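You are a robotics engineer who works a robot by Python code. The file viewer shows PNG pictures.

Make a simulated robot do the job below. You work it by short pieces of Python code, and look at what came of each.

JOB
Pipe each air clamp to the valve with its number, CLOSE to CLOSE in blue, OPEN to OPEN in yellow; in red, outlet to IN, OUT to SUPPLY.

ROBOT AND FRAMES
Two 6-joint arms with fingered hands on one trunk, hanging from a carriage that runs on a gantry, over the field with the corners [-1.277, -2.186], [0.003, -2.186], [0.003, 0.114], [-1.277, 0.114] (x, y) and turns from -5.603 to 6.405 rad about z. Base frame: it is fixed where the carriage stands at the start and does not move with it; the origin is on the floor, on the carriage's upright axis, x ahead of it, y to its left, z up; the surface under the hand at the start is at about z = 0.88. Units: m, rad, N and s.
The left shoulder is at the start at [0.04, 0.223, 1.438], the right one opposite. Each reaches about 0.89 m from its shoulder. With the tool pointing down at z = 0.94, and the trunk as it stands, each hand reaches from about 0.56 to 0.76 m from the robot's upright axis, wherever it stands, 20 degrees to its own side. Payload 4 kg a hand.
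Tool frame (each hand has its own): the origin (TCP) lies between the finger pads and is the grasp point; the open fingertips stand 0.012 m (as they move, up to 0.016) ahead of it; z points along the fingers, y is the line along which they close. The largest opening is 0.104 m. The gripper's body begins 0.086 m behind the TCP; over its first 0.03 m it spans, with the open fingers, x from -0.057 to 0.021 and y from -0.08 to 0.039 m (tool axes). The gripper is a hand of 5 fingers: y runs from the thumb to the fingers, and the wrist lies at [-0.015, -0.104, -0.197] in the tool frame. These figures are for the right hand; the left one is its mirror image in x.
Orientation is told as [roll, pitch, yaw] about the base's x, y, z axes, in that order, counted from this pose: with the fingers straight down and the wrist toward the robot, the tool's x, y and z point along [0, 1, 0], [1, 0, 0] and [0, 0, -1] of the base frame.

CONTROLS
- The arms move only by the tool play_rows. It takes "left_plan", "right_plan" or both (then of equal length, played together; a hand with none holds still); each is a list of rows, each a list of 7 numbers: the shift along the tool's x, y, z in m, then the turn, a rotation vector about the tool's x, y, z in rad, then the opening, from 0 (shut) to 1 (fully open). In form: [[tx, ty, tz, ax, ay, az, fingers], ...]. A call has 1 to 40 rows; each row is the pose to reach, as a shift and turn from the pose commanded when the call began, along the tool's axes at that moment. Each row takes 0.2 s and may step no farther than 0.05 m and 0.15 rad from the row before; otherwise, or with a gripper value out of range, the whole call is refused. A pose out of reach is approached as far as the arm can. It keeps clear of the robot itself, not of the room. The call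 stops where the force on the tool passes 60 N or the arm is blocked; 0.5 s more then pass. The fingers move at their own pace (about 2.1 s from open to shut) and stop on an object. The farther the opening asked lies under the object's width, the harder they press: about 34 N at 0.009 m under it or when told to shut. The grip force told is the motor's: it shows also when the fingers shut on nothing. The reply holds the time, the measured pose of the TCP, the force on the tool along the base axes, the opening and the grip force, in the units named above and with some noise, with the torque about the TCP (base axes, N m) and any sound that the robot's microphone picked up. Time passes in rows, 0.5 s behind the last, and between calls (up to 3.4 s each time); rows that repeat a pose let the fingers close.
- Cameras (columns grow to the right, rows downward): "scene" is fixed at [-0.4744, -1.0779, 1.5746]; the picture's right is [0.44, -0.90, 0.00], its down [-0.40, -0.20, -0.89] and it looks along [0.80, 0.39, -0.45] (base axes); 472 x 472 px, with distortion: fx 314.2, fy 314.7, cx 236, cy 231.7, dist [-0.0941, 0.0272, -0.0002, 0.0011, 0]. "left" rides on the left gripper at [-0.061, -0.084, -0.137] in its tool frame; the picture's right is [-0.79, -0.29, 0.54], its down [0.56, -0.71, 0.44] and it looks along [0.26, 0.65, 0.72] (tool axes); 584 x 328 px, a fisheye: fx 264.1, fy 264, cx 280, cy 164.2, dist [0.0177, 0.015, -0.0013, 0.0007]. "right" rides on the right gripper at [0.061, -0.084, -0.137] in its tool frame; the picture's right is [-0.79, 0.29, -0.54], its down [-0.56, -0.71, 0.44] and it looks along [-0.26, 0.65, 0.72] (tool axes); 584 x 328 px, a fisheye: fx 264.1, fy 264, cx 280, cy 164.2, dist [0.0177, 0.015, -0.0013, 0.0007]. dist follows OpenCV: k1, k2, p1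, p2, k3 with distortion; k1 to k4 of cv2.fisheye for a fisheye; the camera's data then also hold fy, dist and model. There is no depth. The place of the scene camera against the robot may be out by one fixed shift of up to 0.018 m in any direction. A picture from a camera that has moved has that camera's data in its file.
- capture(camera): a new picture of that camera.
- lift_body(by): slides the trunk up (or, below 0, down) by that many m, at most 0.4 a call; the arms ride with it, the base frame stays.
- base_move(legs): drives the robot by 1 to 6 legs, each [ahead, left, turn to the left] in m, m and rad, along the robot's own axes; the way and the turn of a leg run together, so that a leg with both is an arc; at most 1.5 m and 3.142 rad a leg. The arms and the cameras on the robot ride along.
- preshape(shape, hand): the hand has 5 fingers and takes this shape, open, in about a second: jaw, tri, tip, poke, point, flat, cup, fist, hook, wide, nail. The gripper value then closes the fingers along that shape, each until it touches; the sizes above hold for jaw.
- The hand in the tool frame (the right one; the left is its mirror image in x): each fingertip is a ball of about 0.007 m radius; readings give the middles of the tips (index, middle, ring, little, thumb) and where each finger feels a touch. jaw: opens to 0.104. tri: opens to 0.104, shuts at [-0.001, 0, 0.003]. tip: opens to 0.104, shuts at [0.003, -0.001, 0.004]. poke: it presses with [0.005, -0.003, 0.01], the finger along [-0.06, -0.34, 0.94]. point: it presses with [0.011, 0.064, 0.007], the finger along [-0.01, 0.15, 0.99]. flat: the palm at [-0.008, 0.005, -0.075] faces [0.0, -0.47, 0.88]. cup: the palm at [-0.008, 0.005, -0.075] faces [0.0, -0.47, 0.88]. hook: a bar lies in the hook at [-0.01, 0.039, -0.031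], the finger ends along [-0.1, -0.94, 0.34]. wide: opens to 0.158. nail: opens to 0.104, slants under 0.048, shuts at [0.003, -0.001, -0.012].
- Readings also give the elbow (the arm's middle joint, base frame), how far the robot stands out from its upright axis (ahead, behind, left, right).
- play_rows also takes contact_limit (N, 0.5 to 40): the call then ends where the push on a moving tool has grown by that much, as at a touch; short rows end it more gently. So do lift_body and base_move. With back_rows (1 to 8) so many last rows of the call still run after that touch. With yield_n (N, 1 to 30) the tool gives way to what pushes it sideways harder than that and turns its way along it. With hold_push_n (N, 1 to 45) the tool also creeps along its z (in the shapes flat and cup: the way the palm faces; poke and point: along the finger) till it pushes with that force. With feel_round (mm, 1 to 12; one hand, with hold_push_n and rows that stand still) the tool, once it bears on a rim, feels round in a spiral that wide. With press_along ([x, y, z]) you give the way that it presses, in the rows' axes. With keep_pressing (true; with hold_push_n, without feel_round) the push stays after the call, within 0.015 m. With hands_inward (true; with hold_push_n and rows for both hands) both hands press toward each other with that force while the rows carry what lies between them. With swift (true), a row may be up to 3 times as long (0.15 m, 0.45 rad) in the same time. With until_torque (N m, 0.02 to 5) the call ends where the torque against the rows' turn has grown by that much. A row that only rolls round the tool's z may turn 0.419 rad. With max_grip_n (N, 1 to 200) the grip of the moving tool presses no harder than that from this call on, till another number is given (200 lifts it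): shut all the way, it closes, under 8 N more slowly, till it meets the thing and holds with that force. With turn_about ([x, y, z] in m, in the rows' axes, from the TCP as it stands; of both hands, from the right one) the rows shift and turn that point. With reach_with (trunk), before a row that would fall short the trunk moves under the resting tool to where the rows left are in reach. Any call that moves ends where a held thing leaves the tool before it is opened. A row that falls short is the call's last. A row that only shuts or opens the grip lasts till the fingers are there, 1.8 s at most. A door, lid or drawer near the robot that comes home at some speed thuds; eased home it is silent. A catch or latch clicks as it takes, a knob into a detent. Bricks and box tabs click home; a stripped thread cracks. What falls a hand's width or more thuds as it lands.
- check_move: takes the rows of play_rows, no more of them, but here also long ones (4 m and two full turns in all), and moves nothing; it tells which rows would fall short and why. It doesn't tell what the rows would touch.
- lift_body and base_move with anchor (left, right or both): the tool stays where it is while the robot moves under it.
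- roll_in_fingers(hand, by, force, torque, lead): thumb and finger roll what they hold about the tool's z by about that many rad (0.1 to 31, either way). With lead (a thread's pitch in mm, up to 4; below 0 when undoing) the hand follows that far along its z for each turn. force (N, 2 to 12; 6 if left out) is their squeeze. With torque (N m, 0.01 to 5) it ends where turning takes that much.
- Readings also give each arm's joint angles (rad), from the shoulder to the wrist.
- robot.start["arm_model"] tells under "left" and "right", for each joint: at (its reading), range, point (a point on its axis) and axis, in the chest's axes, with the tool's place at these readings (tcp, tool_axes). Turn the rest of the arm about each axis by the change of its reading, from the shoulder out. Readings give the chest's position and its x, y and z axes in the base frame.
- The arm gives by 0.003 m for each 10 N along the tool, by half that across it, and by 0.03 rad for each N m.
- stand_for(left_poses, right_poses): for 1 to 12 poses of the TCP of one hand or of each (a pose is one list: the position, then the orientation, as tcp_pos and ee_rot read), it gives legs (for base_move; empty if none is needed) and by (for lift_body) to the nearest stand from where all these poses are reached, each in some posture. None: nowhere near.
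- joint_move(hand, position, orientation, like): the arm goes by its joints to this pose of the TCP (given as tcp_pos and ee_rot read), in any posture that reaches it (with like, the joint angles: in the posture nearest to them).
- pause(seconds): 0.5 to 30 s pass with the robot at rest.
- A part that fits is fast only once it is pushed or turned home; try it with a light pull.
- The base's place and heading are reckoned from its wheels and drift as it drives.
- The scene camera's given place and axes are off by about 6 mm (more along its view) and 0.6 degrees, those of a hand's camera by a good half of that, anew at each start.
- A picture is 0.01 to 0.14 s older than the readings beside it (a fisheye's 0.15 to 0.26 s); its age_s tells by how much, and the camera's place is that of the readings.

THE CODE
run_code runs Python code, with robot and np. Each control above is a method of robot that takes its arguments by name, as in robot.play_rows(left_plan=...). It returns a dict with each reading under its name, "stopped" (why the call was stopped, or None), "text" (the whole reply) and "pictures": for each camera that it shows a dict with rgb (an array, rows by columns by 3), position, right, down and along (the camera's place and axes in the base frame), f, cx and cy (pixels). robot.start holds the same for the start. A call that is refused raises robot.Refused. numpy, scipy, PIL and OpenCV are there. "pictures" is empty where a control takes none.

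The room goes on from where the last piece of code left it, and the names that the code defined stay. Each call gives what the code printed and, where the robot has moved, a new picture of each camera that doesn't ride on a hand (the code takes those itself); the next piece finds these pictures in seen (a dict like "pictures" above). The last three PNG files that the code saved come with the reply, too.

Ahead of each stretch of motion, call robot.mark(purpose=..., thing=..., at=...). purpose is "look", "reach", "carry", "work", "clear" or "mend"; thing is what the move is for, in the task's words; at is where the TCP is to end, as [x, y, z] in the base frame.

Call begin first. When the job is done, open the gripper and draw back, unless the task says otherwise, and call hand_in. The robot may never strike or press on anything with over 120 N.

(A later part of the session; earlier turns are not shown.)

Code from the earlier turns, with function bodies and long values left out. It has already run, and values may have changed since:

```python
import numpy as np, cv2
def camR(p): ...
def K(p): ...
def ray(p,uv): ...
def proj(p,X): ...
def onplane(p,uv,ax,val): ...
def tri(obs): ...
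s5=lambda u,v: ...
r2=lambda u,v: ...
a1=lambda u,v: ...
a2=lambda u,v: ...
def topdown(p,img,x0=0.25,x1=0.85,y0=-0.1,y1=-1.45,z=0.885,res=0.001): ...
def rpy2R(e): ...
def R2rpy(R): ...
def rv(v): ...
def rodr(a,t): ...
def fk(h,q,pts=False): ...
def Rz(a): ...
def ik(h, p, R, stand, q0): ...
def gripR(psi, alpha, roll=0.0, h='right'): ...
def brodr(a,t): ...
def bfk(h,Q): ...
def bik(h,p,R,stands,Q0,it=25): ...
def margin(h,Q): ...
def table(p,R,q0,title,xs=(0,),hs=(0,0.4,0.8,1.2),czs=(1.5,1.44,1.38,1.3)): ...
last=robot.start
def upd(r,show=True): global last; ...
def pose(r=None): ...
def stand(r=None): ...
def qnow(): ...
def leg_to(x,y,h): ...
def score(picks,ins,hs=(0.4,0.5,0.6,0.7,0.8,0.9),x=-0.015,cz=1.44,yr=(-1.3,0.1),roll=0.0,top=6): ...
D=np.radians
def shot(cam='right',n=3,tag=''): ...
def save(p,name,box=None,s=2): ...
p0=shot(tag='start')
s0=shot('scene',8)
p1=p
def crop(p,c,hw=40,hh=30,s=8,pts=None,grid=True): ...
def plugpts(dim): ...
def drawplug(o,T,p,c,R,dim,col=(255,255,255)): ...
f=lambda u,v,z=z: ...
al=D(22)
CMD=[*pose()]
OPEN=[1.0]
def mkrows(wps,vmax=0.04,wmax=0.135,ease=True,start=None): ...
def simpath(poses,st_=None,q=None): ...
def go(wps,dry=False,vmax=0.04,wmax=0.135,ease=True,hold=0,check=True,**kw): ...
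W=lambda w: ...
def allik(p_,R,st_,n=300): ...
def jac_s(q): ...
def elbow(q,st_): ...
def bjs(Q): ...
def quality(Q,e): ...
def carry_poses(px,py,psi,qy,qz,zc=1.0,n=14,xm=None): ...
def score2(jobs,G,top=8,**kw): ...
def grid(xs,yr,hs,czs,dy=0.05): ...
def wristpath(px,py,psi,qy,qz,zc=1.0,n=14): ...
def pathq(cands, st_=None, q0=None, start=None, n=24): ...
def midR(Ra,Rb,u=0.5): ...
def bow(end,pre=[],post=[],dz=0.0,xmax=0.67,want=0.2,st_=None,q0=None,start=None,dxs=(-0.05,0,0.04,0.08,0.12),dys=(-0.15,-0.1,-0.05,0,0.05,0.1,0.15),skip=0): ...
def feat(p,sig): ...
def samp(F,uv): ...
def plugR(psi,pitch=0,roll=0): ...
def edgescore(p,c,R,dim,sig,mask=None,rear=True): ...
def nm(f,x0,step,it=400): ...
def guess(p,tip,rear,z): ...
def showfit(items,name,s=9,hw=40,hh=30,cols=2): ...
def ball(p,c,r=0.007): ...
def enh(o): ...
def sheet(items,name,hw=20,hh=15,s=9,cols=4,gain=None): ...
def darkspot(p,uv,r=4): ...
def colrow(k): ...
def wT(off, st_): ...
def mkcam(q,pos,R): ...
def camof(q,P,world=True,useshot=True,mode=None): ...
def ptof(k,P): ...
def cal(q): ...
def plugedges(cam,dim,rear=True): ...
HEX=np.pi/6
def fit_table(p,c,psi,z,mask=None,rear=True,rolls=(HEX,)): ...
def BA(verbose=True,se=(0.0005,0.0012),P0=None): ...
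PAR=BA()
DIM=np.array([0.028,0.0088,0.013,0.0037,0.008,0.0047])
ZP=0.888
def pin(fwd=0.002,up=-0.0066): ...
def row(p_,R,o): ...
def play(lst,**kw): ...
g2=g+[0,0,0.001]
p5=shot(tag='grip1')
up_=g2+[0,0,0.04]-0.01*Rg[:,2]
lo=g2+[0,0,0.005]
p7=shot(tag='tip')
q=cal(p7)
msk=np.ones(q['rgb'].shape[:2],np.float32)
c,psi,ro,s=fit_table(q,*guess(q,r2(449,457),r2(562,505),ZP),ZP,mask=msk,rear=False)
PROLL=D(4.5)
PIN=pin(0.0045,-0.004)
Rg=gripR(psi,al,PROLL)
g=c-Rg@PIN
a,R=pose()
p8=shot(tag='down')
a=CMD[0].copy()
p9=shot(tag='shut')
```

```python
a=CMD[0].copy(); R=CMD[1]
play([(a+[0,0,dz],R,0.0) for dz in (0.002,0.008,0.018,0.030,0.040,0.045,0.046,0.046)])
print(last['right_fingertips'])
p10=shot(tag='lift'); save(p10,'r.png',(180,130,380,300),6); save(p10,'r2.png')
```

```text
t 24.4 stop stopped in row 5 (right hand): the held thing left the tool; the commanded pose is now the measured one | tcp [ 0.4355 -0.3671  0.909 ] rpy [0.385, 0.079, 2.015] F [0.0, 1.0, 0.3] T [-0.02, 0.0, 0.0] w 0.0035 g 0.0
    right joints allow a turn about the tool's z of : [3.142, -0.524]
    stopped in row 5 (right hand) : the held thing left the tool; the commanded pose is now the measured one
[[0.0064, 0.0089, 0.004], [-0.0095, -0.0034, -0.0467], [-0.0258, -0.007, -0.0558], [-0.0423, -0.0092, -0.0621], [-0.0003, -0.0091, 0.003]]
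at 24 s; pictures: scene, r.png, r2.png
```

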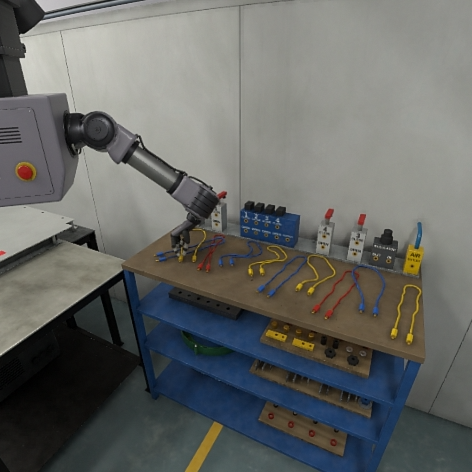

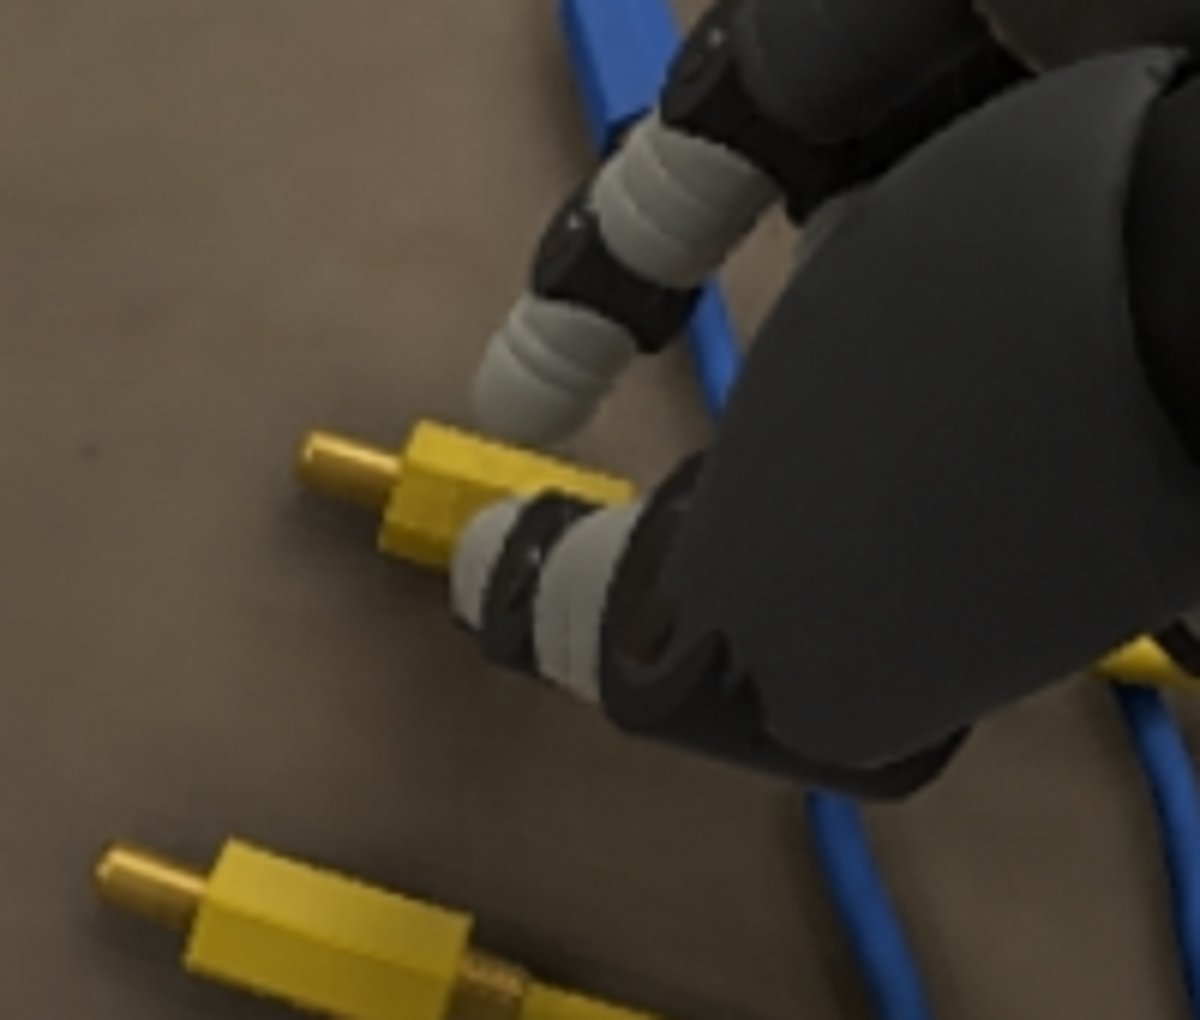

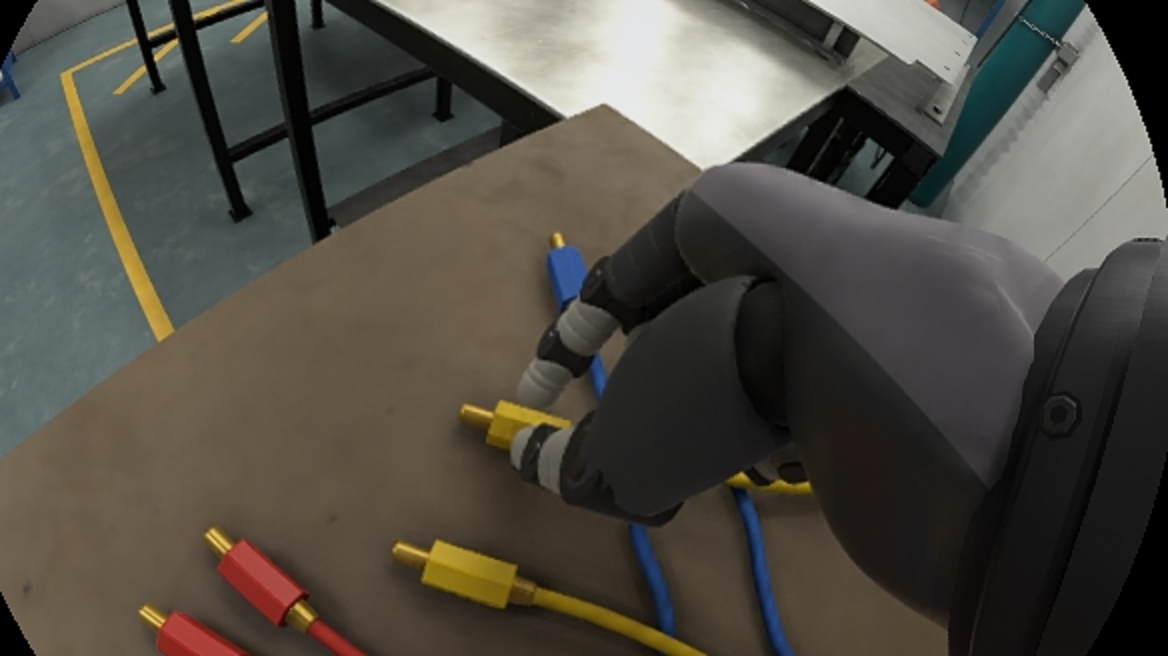

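```python
a=CMD[0].copy(); R=CMD[1]
robot.mark(purpose='mend',thing='yellow hose',at=[float(v) for v in a+[0,0,0.02]])
play([(a+[0,0,0.01],R,W(0.012)),(a+[0,0,0.02],R,W(0.022))])
upd(robot.preshape(shape='nail',hand='right')); print(last['right_fingertips'])
play([(CMD[0],R,W(0.030))])
print(last['right_fingertips'])
p11=shot(tag='nail'); save(p11,'r.png',(180,130,380,300),6); save(p11,'r2.png')
```

```text
t 25.3 stop None | tcp [ 0.4363 -0.3654  0.9293] rpy [0.385, 0.079, 2.015] F [0.5, 0.8, -0.4] T [-0.01, 0.03, -0.03] w 0.0187 g 0.0
    right joints allow a turn about the tool's z of : [2.967, -0.524]
t 26.2 stop None | tcp [ 0.4365 -0.3656  0.9291] rpy [0.385, 0.079, 2.015] F [0.2, -0.1, 0.2] T [0.0, -0.04, 0.0] w 0.0996 g 0.0
[[0.0111, 0.0577, 0.0027], [-0.0095, -0.0034, -0.0467], [-0.0258, -0.007, -0.0558], [-0.0423, -0.0092, -0.0621], [0.0006, -0.0594, 0.0025]]
t 28.1 stop None | tcp [ 0.4365 -0.3656  0.9291] rpy [0.385, 0.079, 2.015] F [-0.1, -1.1, 0.6] T [0.04, -0.02, -0.02] w 0.0295 g 0.1
    left_mean force : [0.1, 0.15, 0.23]
    right_mean force : [-0.22, -0.15, 0.01]
    right joints allow a turn about the tool's z of : [2.967, -0.524]
[[0.0078, 0.0201, -0.0123], [-0.0093, -0.0029, -0.0468], [-0.0259, -0.008, -0.0563], [-0.0423, -0.0092, -0.0621], [0.0015, -0.0226, -0.0124]]
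at 28 s; pictures: scene, r.png, r2.png
```

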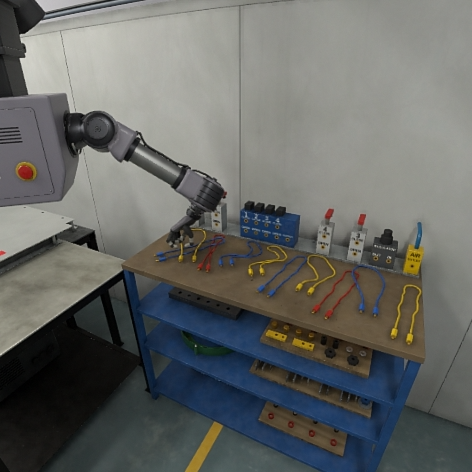

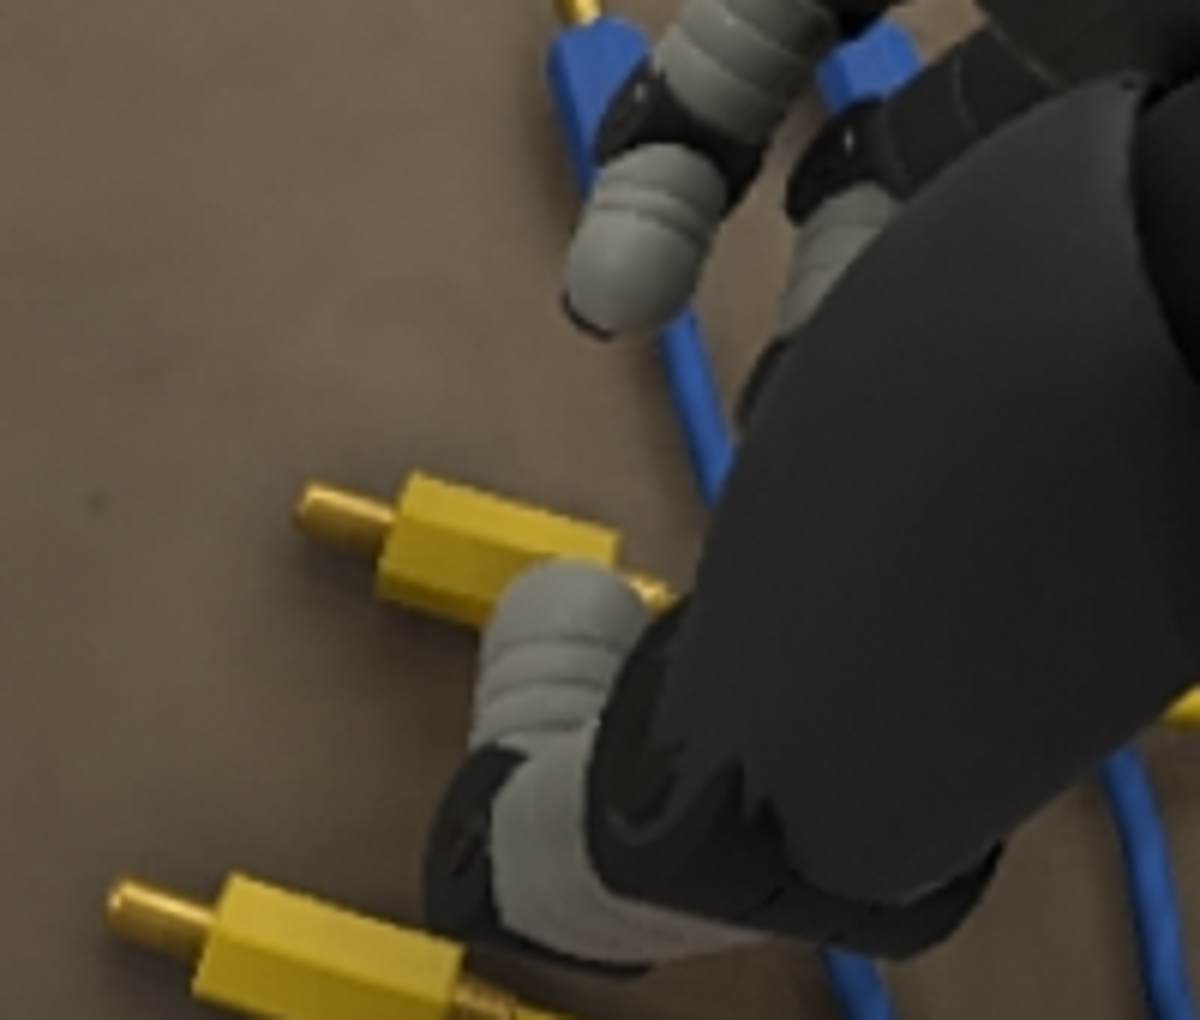

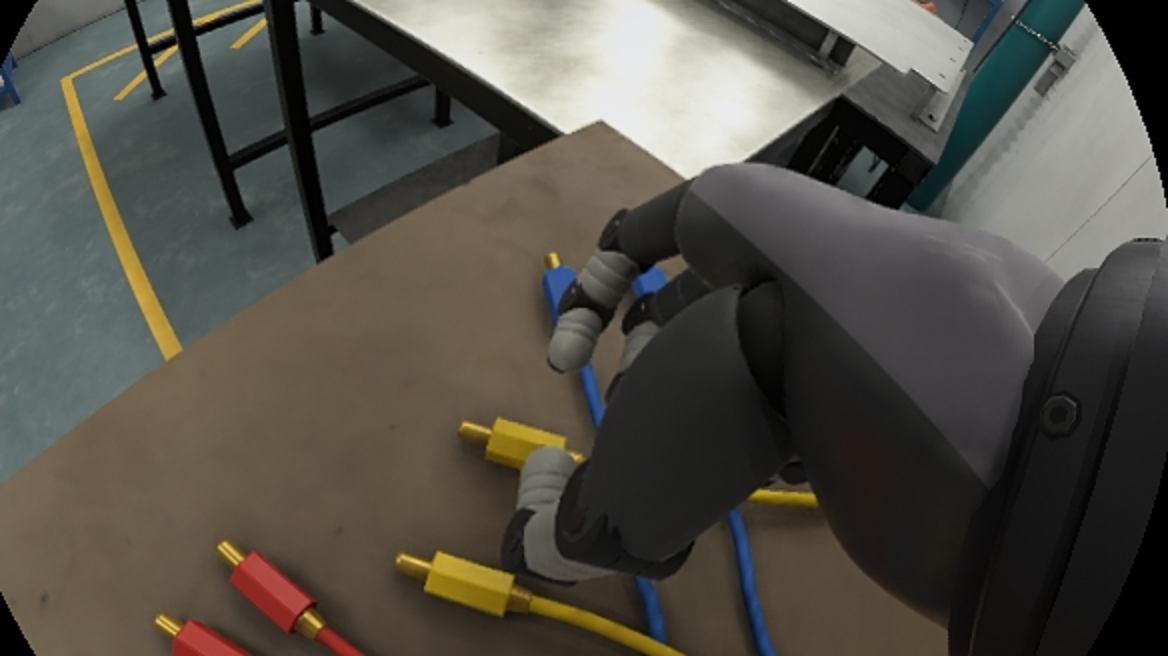

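```python
Sc=camof(s0,PAR); Pc=camof(p0,PAR); X0=PAR['x'][0]
for n,uv in [('block top front L',a1(603,357)),('block top front R',a1(1145,460)),('block bottom front R',a1(1137,720)),('c1 top front L',a1(312,305)),('c1 top front R',a1(412,322)),('c4 top front R',a2(272,325)),('c4 top front L',a2(137,308)),('reg top front R',a2(920,520)),('air top front R',a2(1170,575))]: print(n,onplane(Sc,uv,0,X0))
print('block top back R',onplane(Sc,a1(1198,402),1,-0.76))
print('solenoid1 top front L',*tri([(Sc,a1(650,295)),(Pc,r2(815,59))]))
print('solenoid4 top front R',*tri([(Sc,a1(1010,365)),(Pc,r2(925,203))]))
print('lever c1 front top',onplane(Sc,a1(375,212),1,PAR['y'][1]),'back',onplane(Sc,a1(450,165),1,PAR['y'][1]))
print('lever c2 front top',onplane(Sc,a1(145,172),1,PAR['y'][0]),'back',onplane(Sc,a1(222,127),1,PAR['y'][0]))
print('lever c2 tri',*tri([(Sc,a1(147,185)),(camof(p1,PAR),r2(880,178))]))
q=cal(p11); msk=np.ones(q['rgb'].shape[:2],np.float32); cv2.circle(msk,(274,238),17,0,-1)
c,psi,ro,s=fit_table(q,*guess(q,(229.5,214),(293,230),ZP),ZP,mask=msk); print(c,np.degrees([psi,ro]),s); items=[(q,c,plugR(psi,0,ro))]
qs=[cal(p_) for p_ in (p7,p5,p11,p10,p9)]; x=np.array([0.4535,-0.4155,0.888,D(210),HEX])
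for sig in (2,1.0,0.5,0.5): x,s=nm(lambda x:-sum(edgescore(q_,x[:3],plugR(x[3],0,x[4]),DIM,sig) for q_ in qs),x,[0.0005]*3+[0.02,0.05],500)
print('other plug, 5 views',x,s); items+=[(q_,x[:3],plugR(x[3],0,x[4])) for q_ in qs]
showfit(items,'a.png',s=7)
```

```text
block top front L [ 0.7171 -0.5017  1.0202]
block top front R [ 0.7171 -0.7564  1.0199]
block bottom front R [ 0.7171 -0.763   0.8957]
c1 top front L [ 0.7171 -0.3483  1.0189]
c1 top front R [ 0.7171 -0.4025  1.0198]
c4 top front R [ 0.7171 -0.9147  1.023 ]
c4 top front L [ 0.7171 -0.8599  1.0191]
reg top front R [ 0.7171 -1.167   0.9939]
air top front R [ 0.7171 -1.2561  0.9918]
block top back R [ 0.7845 -0.76    1.0211]
solenoid1 top front L [ 0.7445 -0.5106  1.0488] [array([-0.3, -1.3]), array([-1.3,  3. ])]
solenoid4 top front R [ 0.7243 -0.6918  1.0497] [array([-0. , -0.2]), array([-0.2,  0.4])]
lever c1 front top [ 0.7336 -0.3748  1.0644] back [ 0.8078 -0.3748  1.0643]
lever c2 front top [ 0.7373 -0.2437  1.0633] back [ 0.8081 -0.2437  1.0648]
lever c2 tri [ 0.7211 -0.2553  1.0641] [array([-0.1, -0.1]), array([-0.2,  0.5])]
[ 0.4301 -0.3631  0.888 ] [210.7195  29.5479] 7.854392867288479
other plug, 5 views [ 0.4535 -0.4152  0.8847  3.6478  0.5286] 49.171052762443104
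at 28 s; pictures: a.png
```

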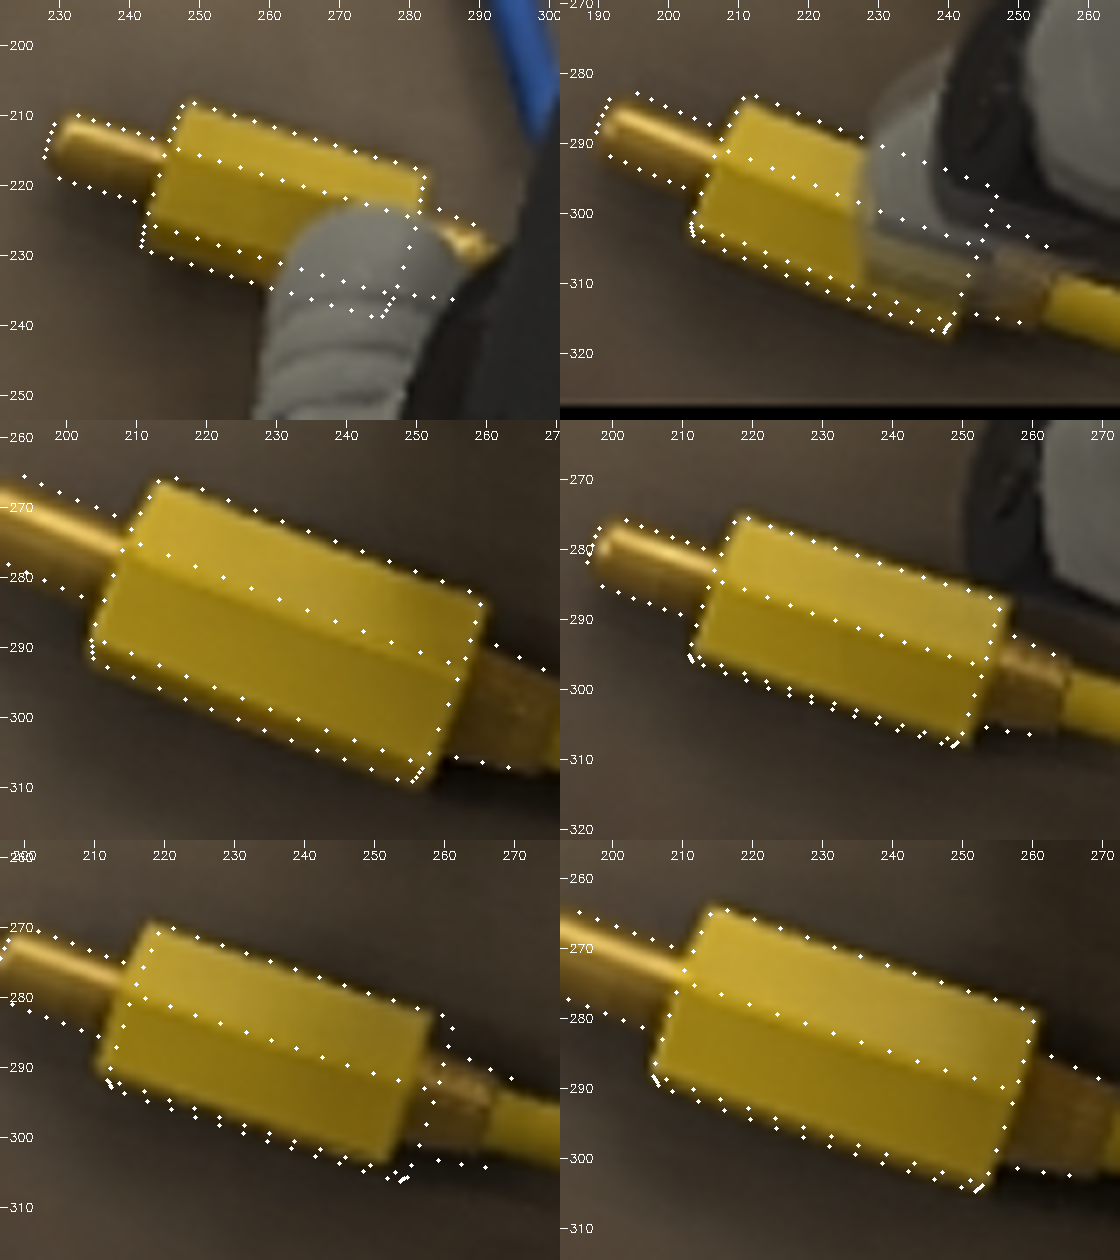

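```python
al=D(26); BETA=D(11); PC=np.array([0.0042,-0.0012,-0.0123])
def pinchR(psi,roll=0.,alpha=None): return gripR(psi,al if alpha is None else alpha,roll)@Rz(BETA)
c,psi,ro,s=fit_table(q,c,psi,0.8865,mask=msk); print(c,np.degrees(psi))
Rg=pinchR(psi); g=np.r_[c[:2],0.888]-Rg@PC; print(g, (np.array(last['right_fingertips'])@Rg.T+g))
robot.mark(purpose='reach',thing='yellow hose',at=[float(v) for v in g])
go([(g+[0,0,0.022],Rg,W(0.028)),(g+[0,0,0.010],Rg,W(0.028)),(g+[0,0,-0.007],Rg,W(0.028))],vmax=0.005,wmax=0.06,ease=False,contact_limit=2.5)
def touches():
    a,R=pose(); t=np.array(last['right_fingertips']); print('tips tool',t[[0,4]].ravel(),'world',(t@R.T+a)[[0,4]].ravel())
    for i,u in enumerate(last.get('right_touch',[])):
        if u: print('  touch',i,u,'rel',np.array(u)-t[i],'world',a+R@np.array(u))
touches()
p12=shot(tag='down'); save(p12,'r.png',(180,130,380,300),6)
```

```text
[ 0.4296 -0.3626  0.8865] 210.83558890940344
[ 0.4282 -0.3631  0.875 ] [[ 0.419  -0.3438  0.8878]
 [ 0.4548 -0.3526  0.9133]
 [ 0.4744 -0.3504  0.9152]
 [ 0.491  -0.3455  0.9134]
 [ 0.4396 -0.3817  0.8887]]
rows 13 max err 0.0000 min margin 0.48 max dq 0.02 end q [-0.23  0.75  1.54  1.42 -1.53 -1.19]
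t 31.3 stop stopped in row 13 (right hand): the force on the tool changed by as much as was asked; the commanded pose now lies on the row's line, as far along as the tool got | tcp [ 0.4281 -0.3621  0.8766] rpy [0.44, 0.084, 1.935] F [-1.4, 0.5, 2.0] T [0.08, -0.12, -0.01] w 0.0299 g 0.1
    right joints allow a turn about the tool's z of : [3.142, -0.524]
    stopped in row 13 (right hand) : the force on the tool changed by as much as was asked; the commanded pose now lies on the row's line, as far along as the tool got
tips tool [ 0.0079  0.0209 -0.0121  0.0015 -0.0226 -0.0124] world [ 0.4184 -0.3422  0.8891  0.4394 -0.3808  0.8903]
at 31 s; pictures: scene, r.png
```

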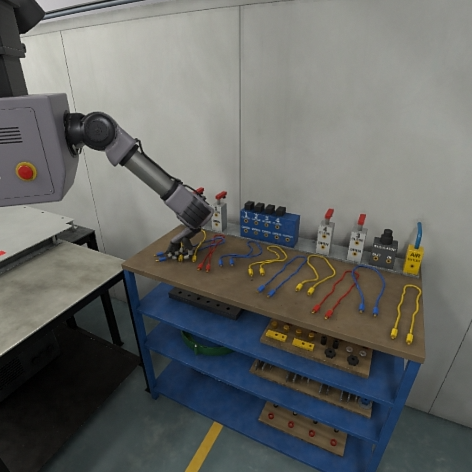

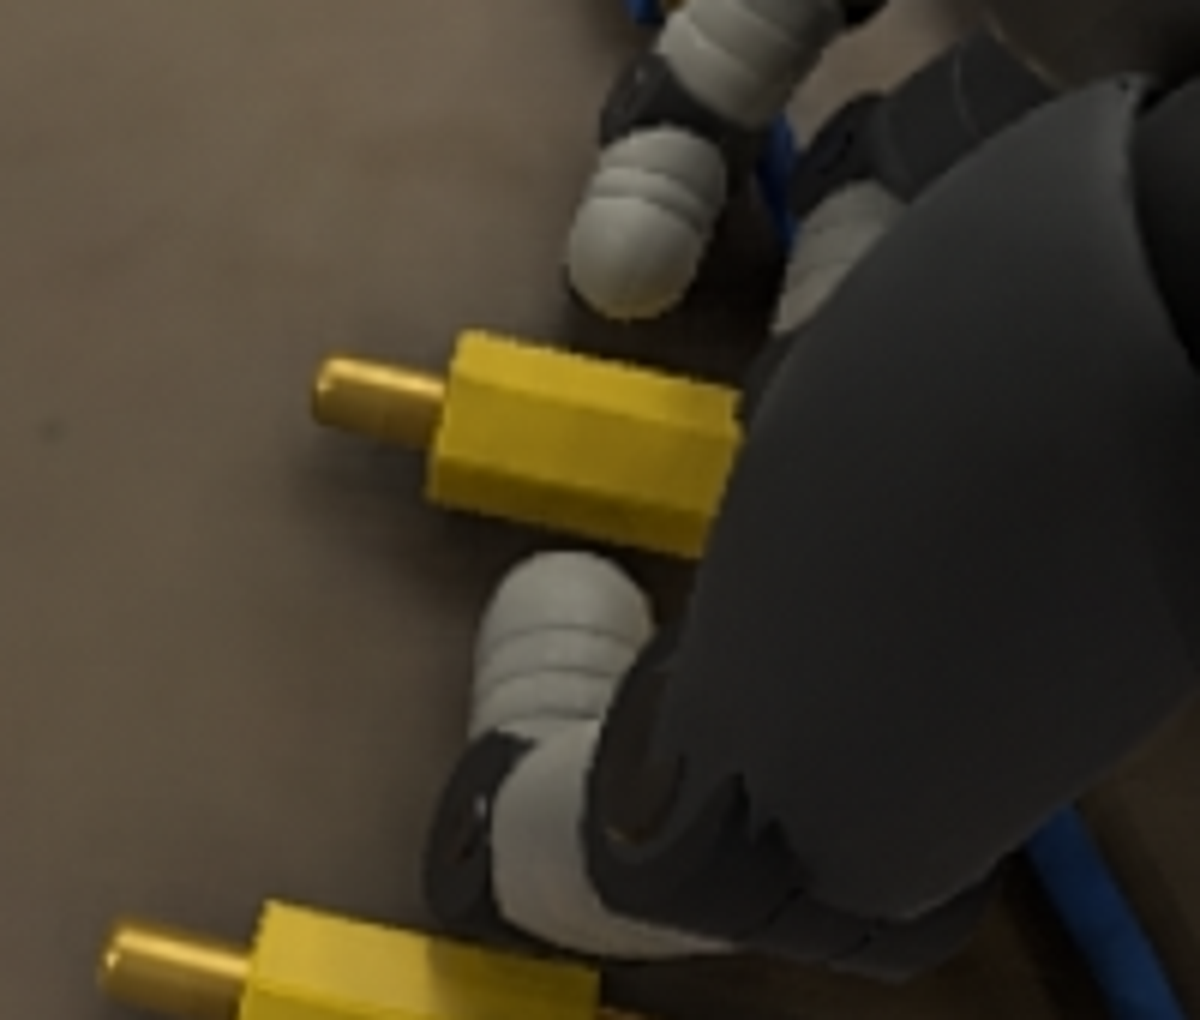

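```python
def tooldir(v): return [float(x) for x in CMD[1].T@np.array(v,float)]
a=CMD[0].copy(); R=CMD[1].copy()
play([(a-[0,0,0.001],R,W(0.028)),(a-[0,0,0.001],R,0.0),(a-[0,0,0.001],R,0.0),(a-[0,0,0.001],R,0.0)],max_grip_n=10)
touches()
p13=shot(tag='shut'); save(p13,'r.png',(180,130,380,300),6)
```

```text
t 33.6 stop None | tcp [ 0.4283 -0.3621  0.8768] rpy [0.442, 0.086, 1.935] F [-0.2, 0.3, 2.9] T [0.01, -0.05, 0.0] w 0.0111 g 9.9
    left_mean force : [-0.02, 0.15, 0.07]
    right_mean force : [-0.39, 0.3, 2.58]
    right_touch : [[0.0049, 0.0068, -0.0111], None, None, None, [0.0003, -0.0106, -0.0111]]
    right joints allow a turn about the tool's z of : [3.142, -0.524]
tips tool [ 0.0068  0.0101 -0.0114  0.0002 -0.0146 -0.0127] world [ 0.4231 -0.3521  0.8891  0.438  -0.3729  0.8896]
  touch 0 [0.0049, 0.0068, -0.0111] rel [-0.0019 -0.0033  0.0003] world [ 0.4258 -0.3547  0.8883]
  touch 4 [0.0003, -0.0106, -0.0111] rel [0.0001 0.004  0.0016] world [ 0.4359 -0.3696  0.8878]
at 34 s; pictures: scene, r.png
```

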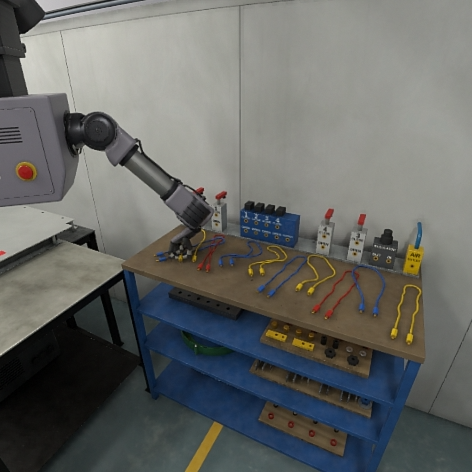

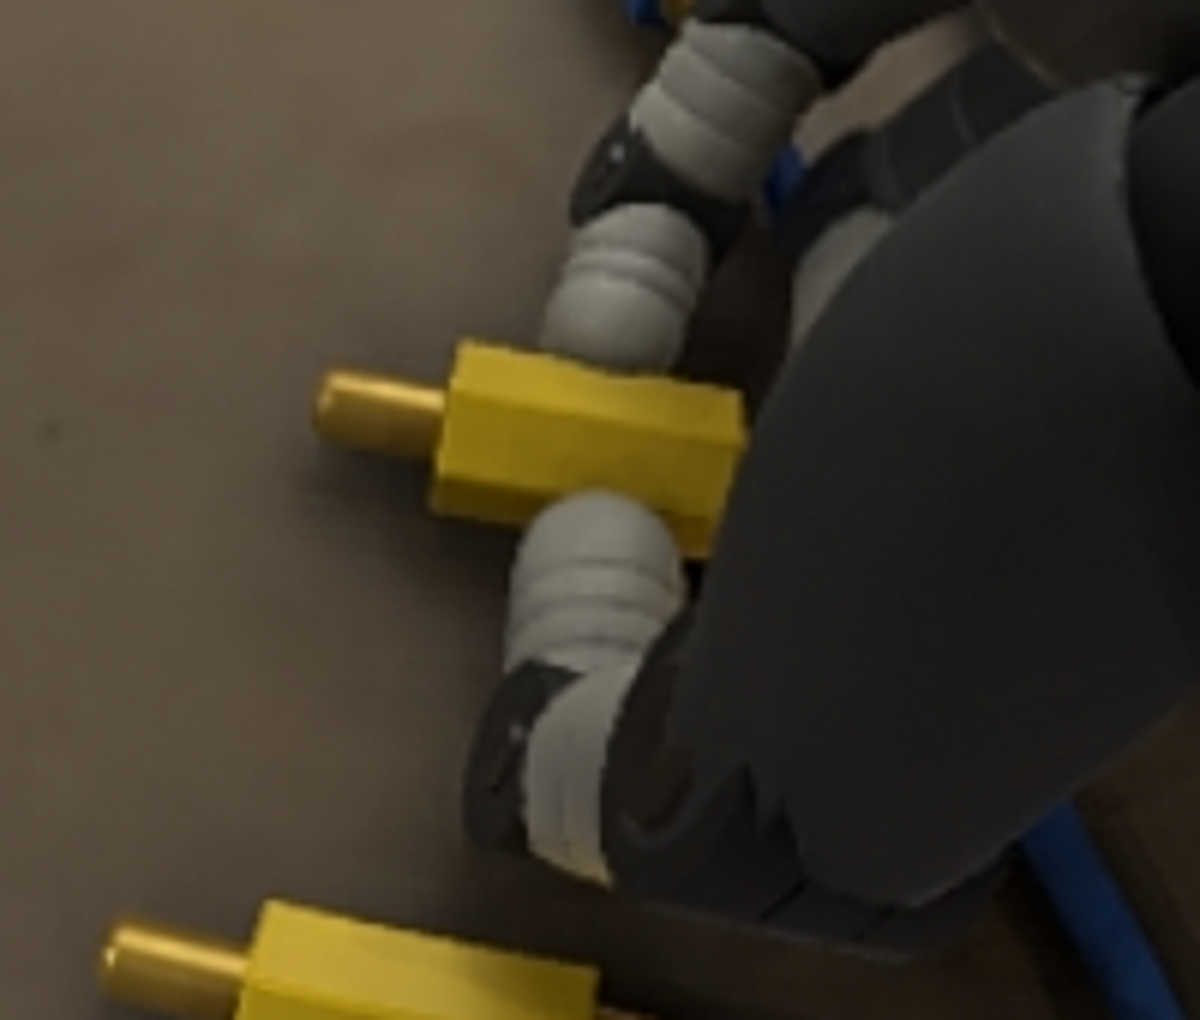

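```python
a=CMD[0].copy(); R=CMD[1]
robot.mark(purpose='carry',thing='yellow hose',at=[float(v) for v in a+[0,0,0.035]])
play([(a+[0,0,dz],R,0.0) for dz in (0.004,0.011,0.019,0.027,0.033,0.035,0.035)])
touches()
p14=shot(tag='lift'); save(p14,'r.png',(180,130,380,300),6); save(p14,'r2.png')
```

```text
t 35.6 stop None | tcp [ 0.4287 -0.3628  0.9095] rpy [0.442, 0.086, 1.935] F [0.7, 0.0, 0.3] T [-0.02, 0.01, -0.01] w 0.0094 g 9.8
    right_touch : [[0.0055, 0.0049, -0.0092], None, None, None, [0.0002, -0.0081, -0.0108]]
    right joints allow a turn about the tool's z of : [2.793, -0.524]
tips tool [ 0.0068  0.0101 -0.0114 -0.0007 -0.0145 -0.0123] world [ 0.4235 -0.3528  0.9218  0.439  -0.3733  0.9215]
  touch 0 [0.0055, 0.0049, -0.0092] rel [-0.0013 -0.0052  0.0022] world [ 0.4257 -0.3578  0.9197]
  touch 4 [0.0002, -0.0081, -0.0108] rel [0.0009 0.0064 0.0015] world [ 0.4354 -0.368   0.92  ]
at 36 s; pictures: scene, r.png, r2.png
```

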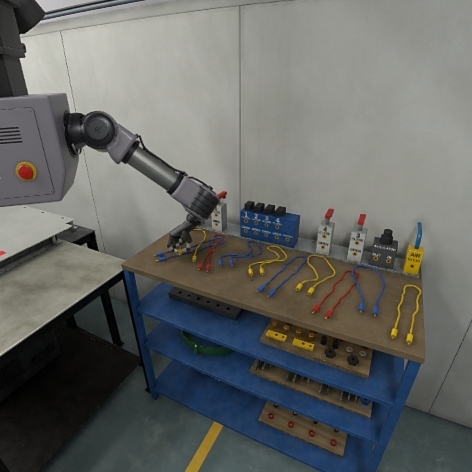

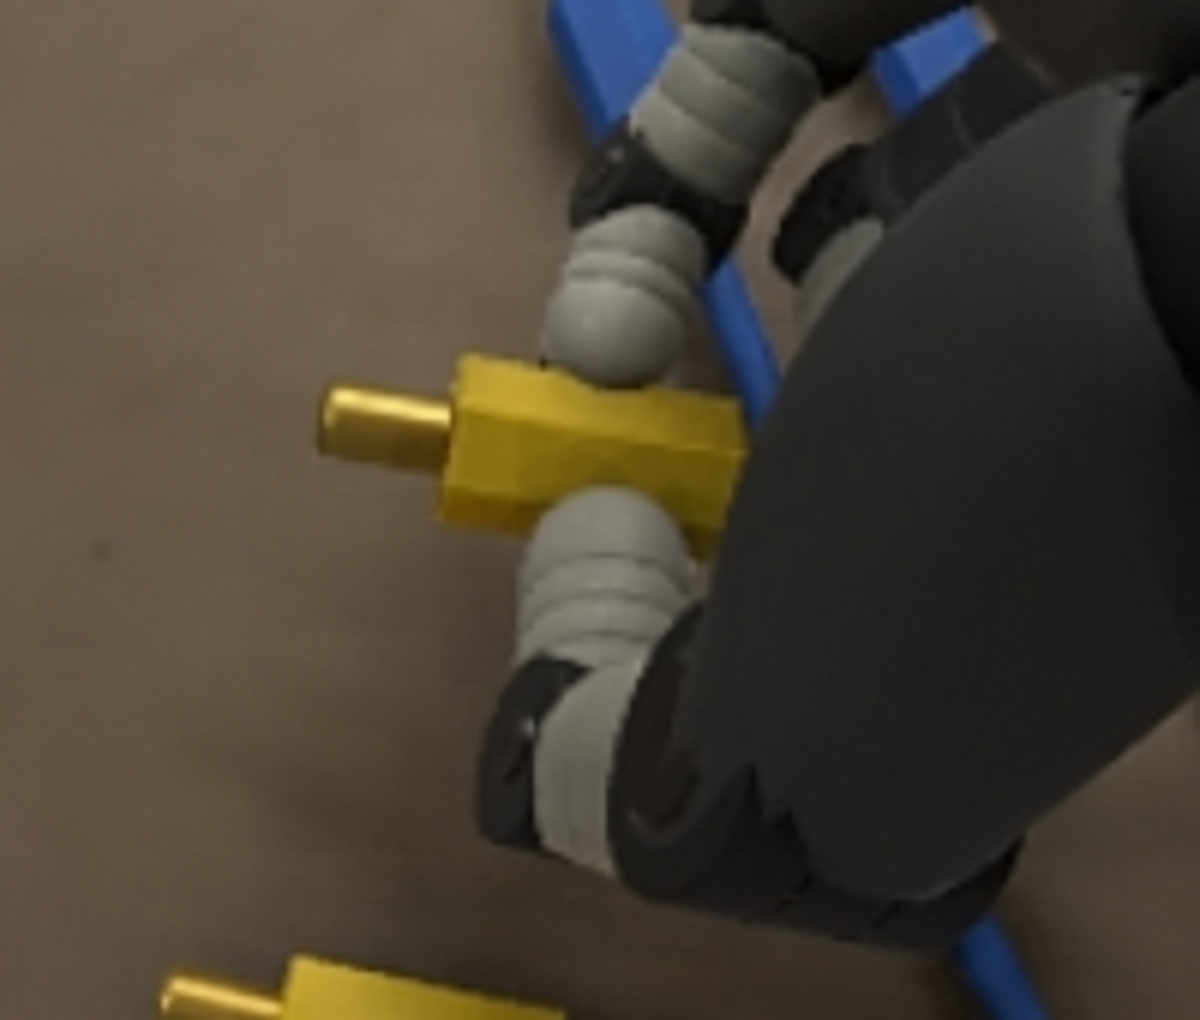

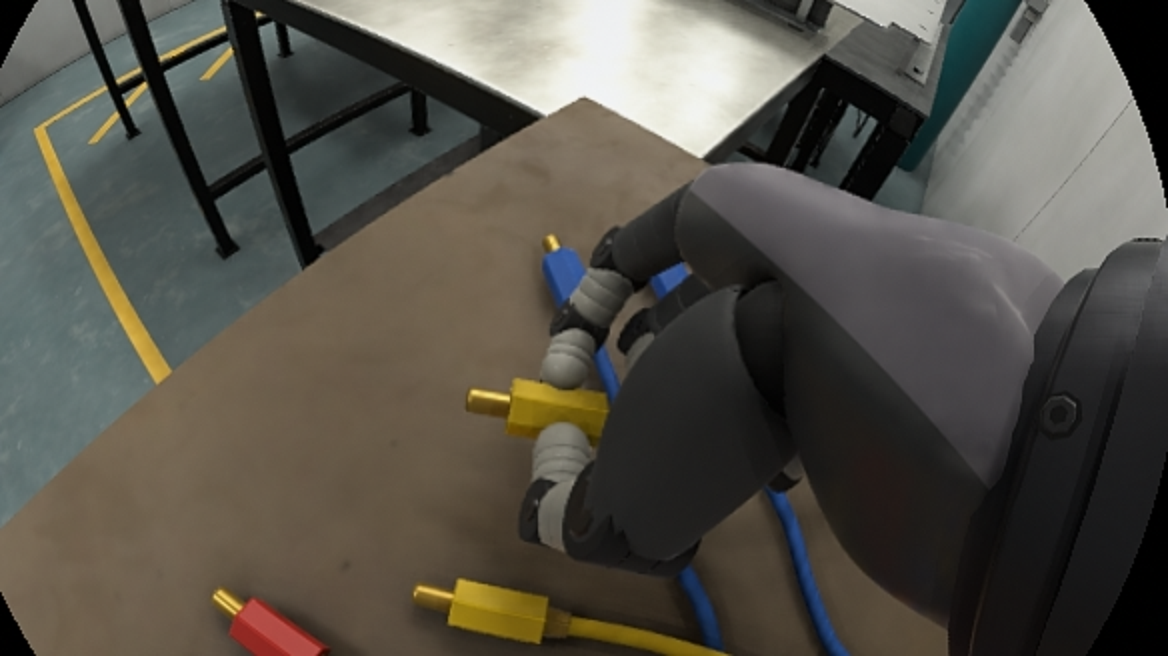

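```python
a=CMD[0].copy(); R=CMD[1]
play([(a+[0,0,dz],R,0.0) for dz in (0.002,0.004,0.005,0.005)],max_grip_n=22)
touches()
p15=shot(tag='firm'); save(p15,'r.png',(180,130,380,300),6)
```

```text
t 36.6 stop None | tcp [ 0.4298 -0.3628  0.9138] rpy [0.444, 0.086, 1.934] F [-0.8, 0.1, -0.8] T [-0.01, -0.01, -0.02] w 0.0077 g 10.0
    right_touch : [[0.0057, 0.0053, -0.008], None, None, None, [0.0003, -0.0087, -0.0092]]
    right joints allow a turn about the tool's z of : [2.793, -0.524]
tips tool [ 0.0074  0.0089 -0.0116 -0.0007 -0.0145 -0.0123] world [ 0.4246 -0.354   0.9266  0.4401 -0.3733  0.9258]
  touch 0 [0.0057, 0.0053, -0.008] rel [-0.0017 -0.0036  0.0036] world [ 0.426  -0.3577  0.923 ]
  touch 4 [0.0003, -0.0087, -0.0092] rel [0.001  0.0058 0.0031] world [ 0.4361 -0.3689  0.923 ]
at 37 s; pictures: scene, r.png
```

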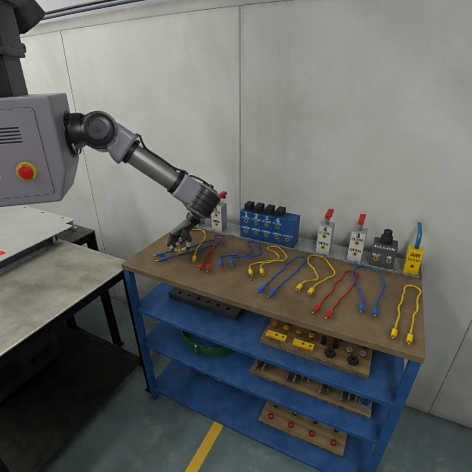

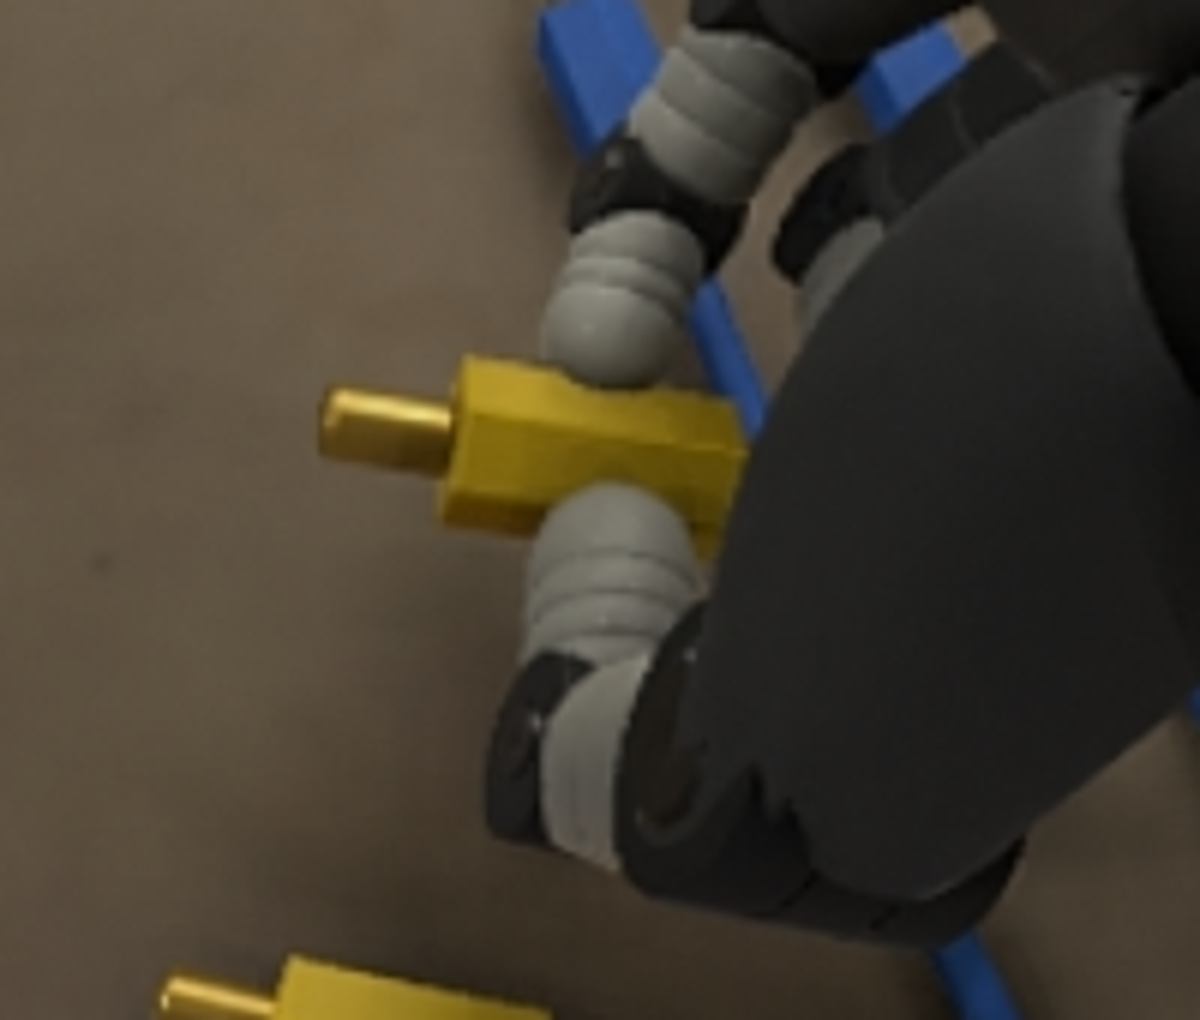

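```python
Rg=pinchR(D(208)); g=np.array([0.39,-0.378,0.8865])-Rg@PC
robot.mark(purpose='mend',thing='yellow hose',at=[float(v) for v in g])
go([(g+[0.005,0,0.022],Rg,0.0),(g+[0,0,0.006],Rg,0.0)],vmax=0.015)
play([(CMD[0],Rg,W(0.026))])
play([(g+[0,0,dz],Rg,W(0.026)) for dz in (0.002,-0.002,-0.006)],contact_limit=3.0)
touches()
p16=shot(tag='down'); save(p16,'r.png',(180,130,380,300),6)
```

```text
rows 6 max err 0.0000 min margin 0.58 max dq 0.05 end q [-0.44  0.86  1.72  1.53 -1.35 -1.11]
t 38.2 stop None | tcp [ 0.3886 -0.3797  0.879 ] rpy [0.449, 0.087, 1.891] F [-0.7, 1.0, 3.4] T [0.03, -0.04, 0.01] w 0.0081 g 17.1
    right_touch : [[0.0065, 0.0048, -0.0071], None, None, None, [-0.0005, -0.0092, -0.0092]]
    right joints allow a turn about the tool's z of : [2.967, -0.698]
t 40.7 stop None | tcp [ 0.3887 -0.3796  0.8792] rpy [0.449, 0.087, 1.891] F [-0.5, -0.5, 0.6] T [-0.01, 0.0, 0.0] w 0.0262 g 0.0
    left_mean force : [0.16, -0.07, 0.01]
    right_mean force : [-0.25, -0.15, 0.43]
    right joints allow a turn about the tool's z of : [2.967, -0.698]
t 41.8 stop stopped in row 3 (right hand): the force on the tool changed by as much as was asked; the commanded pose now lies on the row's line, as far along as the tool got | tcp [ 0.3909 -0.3805  0.876 ] rpy [0.445, 0.087, 1.889] F [0.2, 0.5, 2.2] T [0.1, -0.12, -0.08] w 0.0263 g 0.0
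    right_touch : [None, [-0.007, 0.0019, -0.0235], None, None, None]
    right joints allow a turn about the tool's z of : [2.967, -0.698]
    stopped in row 3 (right hand) : the force on the tool changed by as much as was asked; the commanded pose now lies on the row's line, as far along as the tool got
tips tool [ 0.0077  0.0189 -0.0122  0.     -0.0208 -0.0127] world [ 0.383  -0.362   0.8886  0.4023 -0.3975  0.8892]
  touch 1 [-0.007, 0.0019, -0.0235] rel [0.0028 0.0059 0.0227] world [ 0.4054 -0.3721  0.894 ]
at 42 s; pictures: scene, r.png
```

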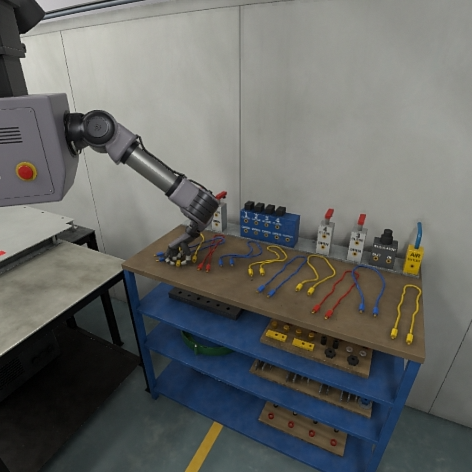

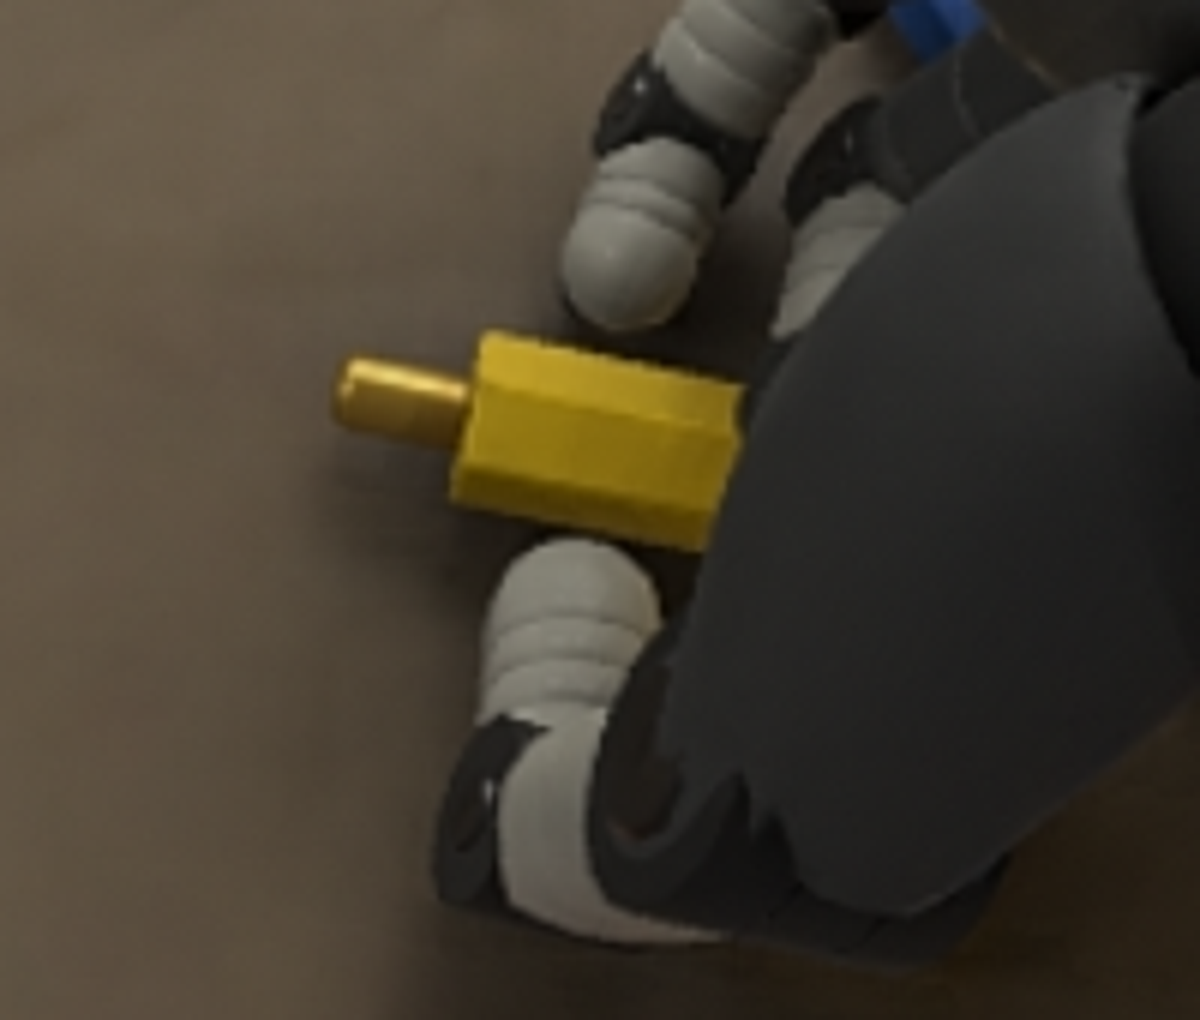

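```python
ZP=0.8862
q=cal(p16); msk=np.ones(q['rgb'].shape[:2],np.float32); msk[:,296:]=0
c,psi,ro,s=fit_table(q,*guess(q,(235.5,195),(318,208),ZP),ZP,mask=msk,rear=False); print(c,np.degrees([psi,ro]),s); showfit([(q,c,plugR(psi,0,ro))],'a.png',cols=1,hw=50)
a,R=pose(); d=np.array([np.cos(psi),np.sin(psi),0]); print('centre rel pinch',plugR(psi).T@(c-(a+R@PC)),'knuckle',plugR(psi).T@(a+R@np.array(last['right_touch'][1])-c))
print(last['right_fingertips'])
```

```text
[ 0.3924 -0.3793  0.8862] [207.2181  33.3305] 9.95703481788936
centre rel pinch [-0.0005 -0.0007 -0.0028] knuckle [-0.0148 -0.0005  0.0078]
[[0.0077, 0.0189, -0.0122], [-0.0098, -0.004, -0.0462], [-0.0262, -0.0069, -0.0554], [-0.0415, -0.0099, -0.0623], [0.0, -0.0208, -0.0127]]
at 42 s; pictures: a.png
```

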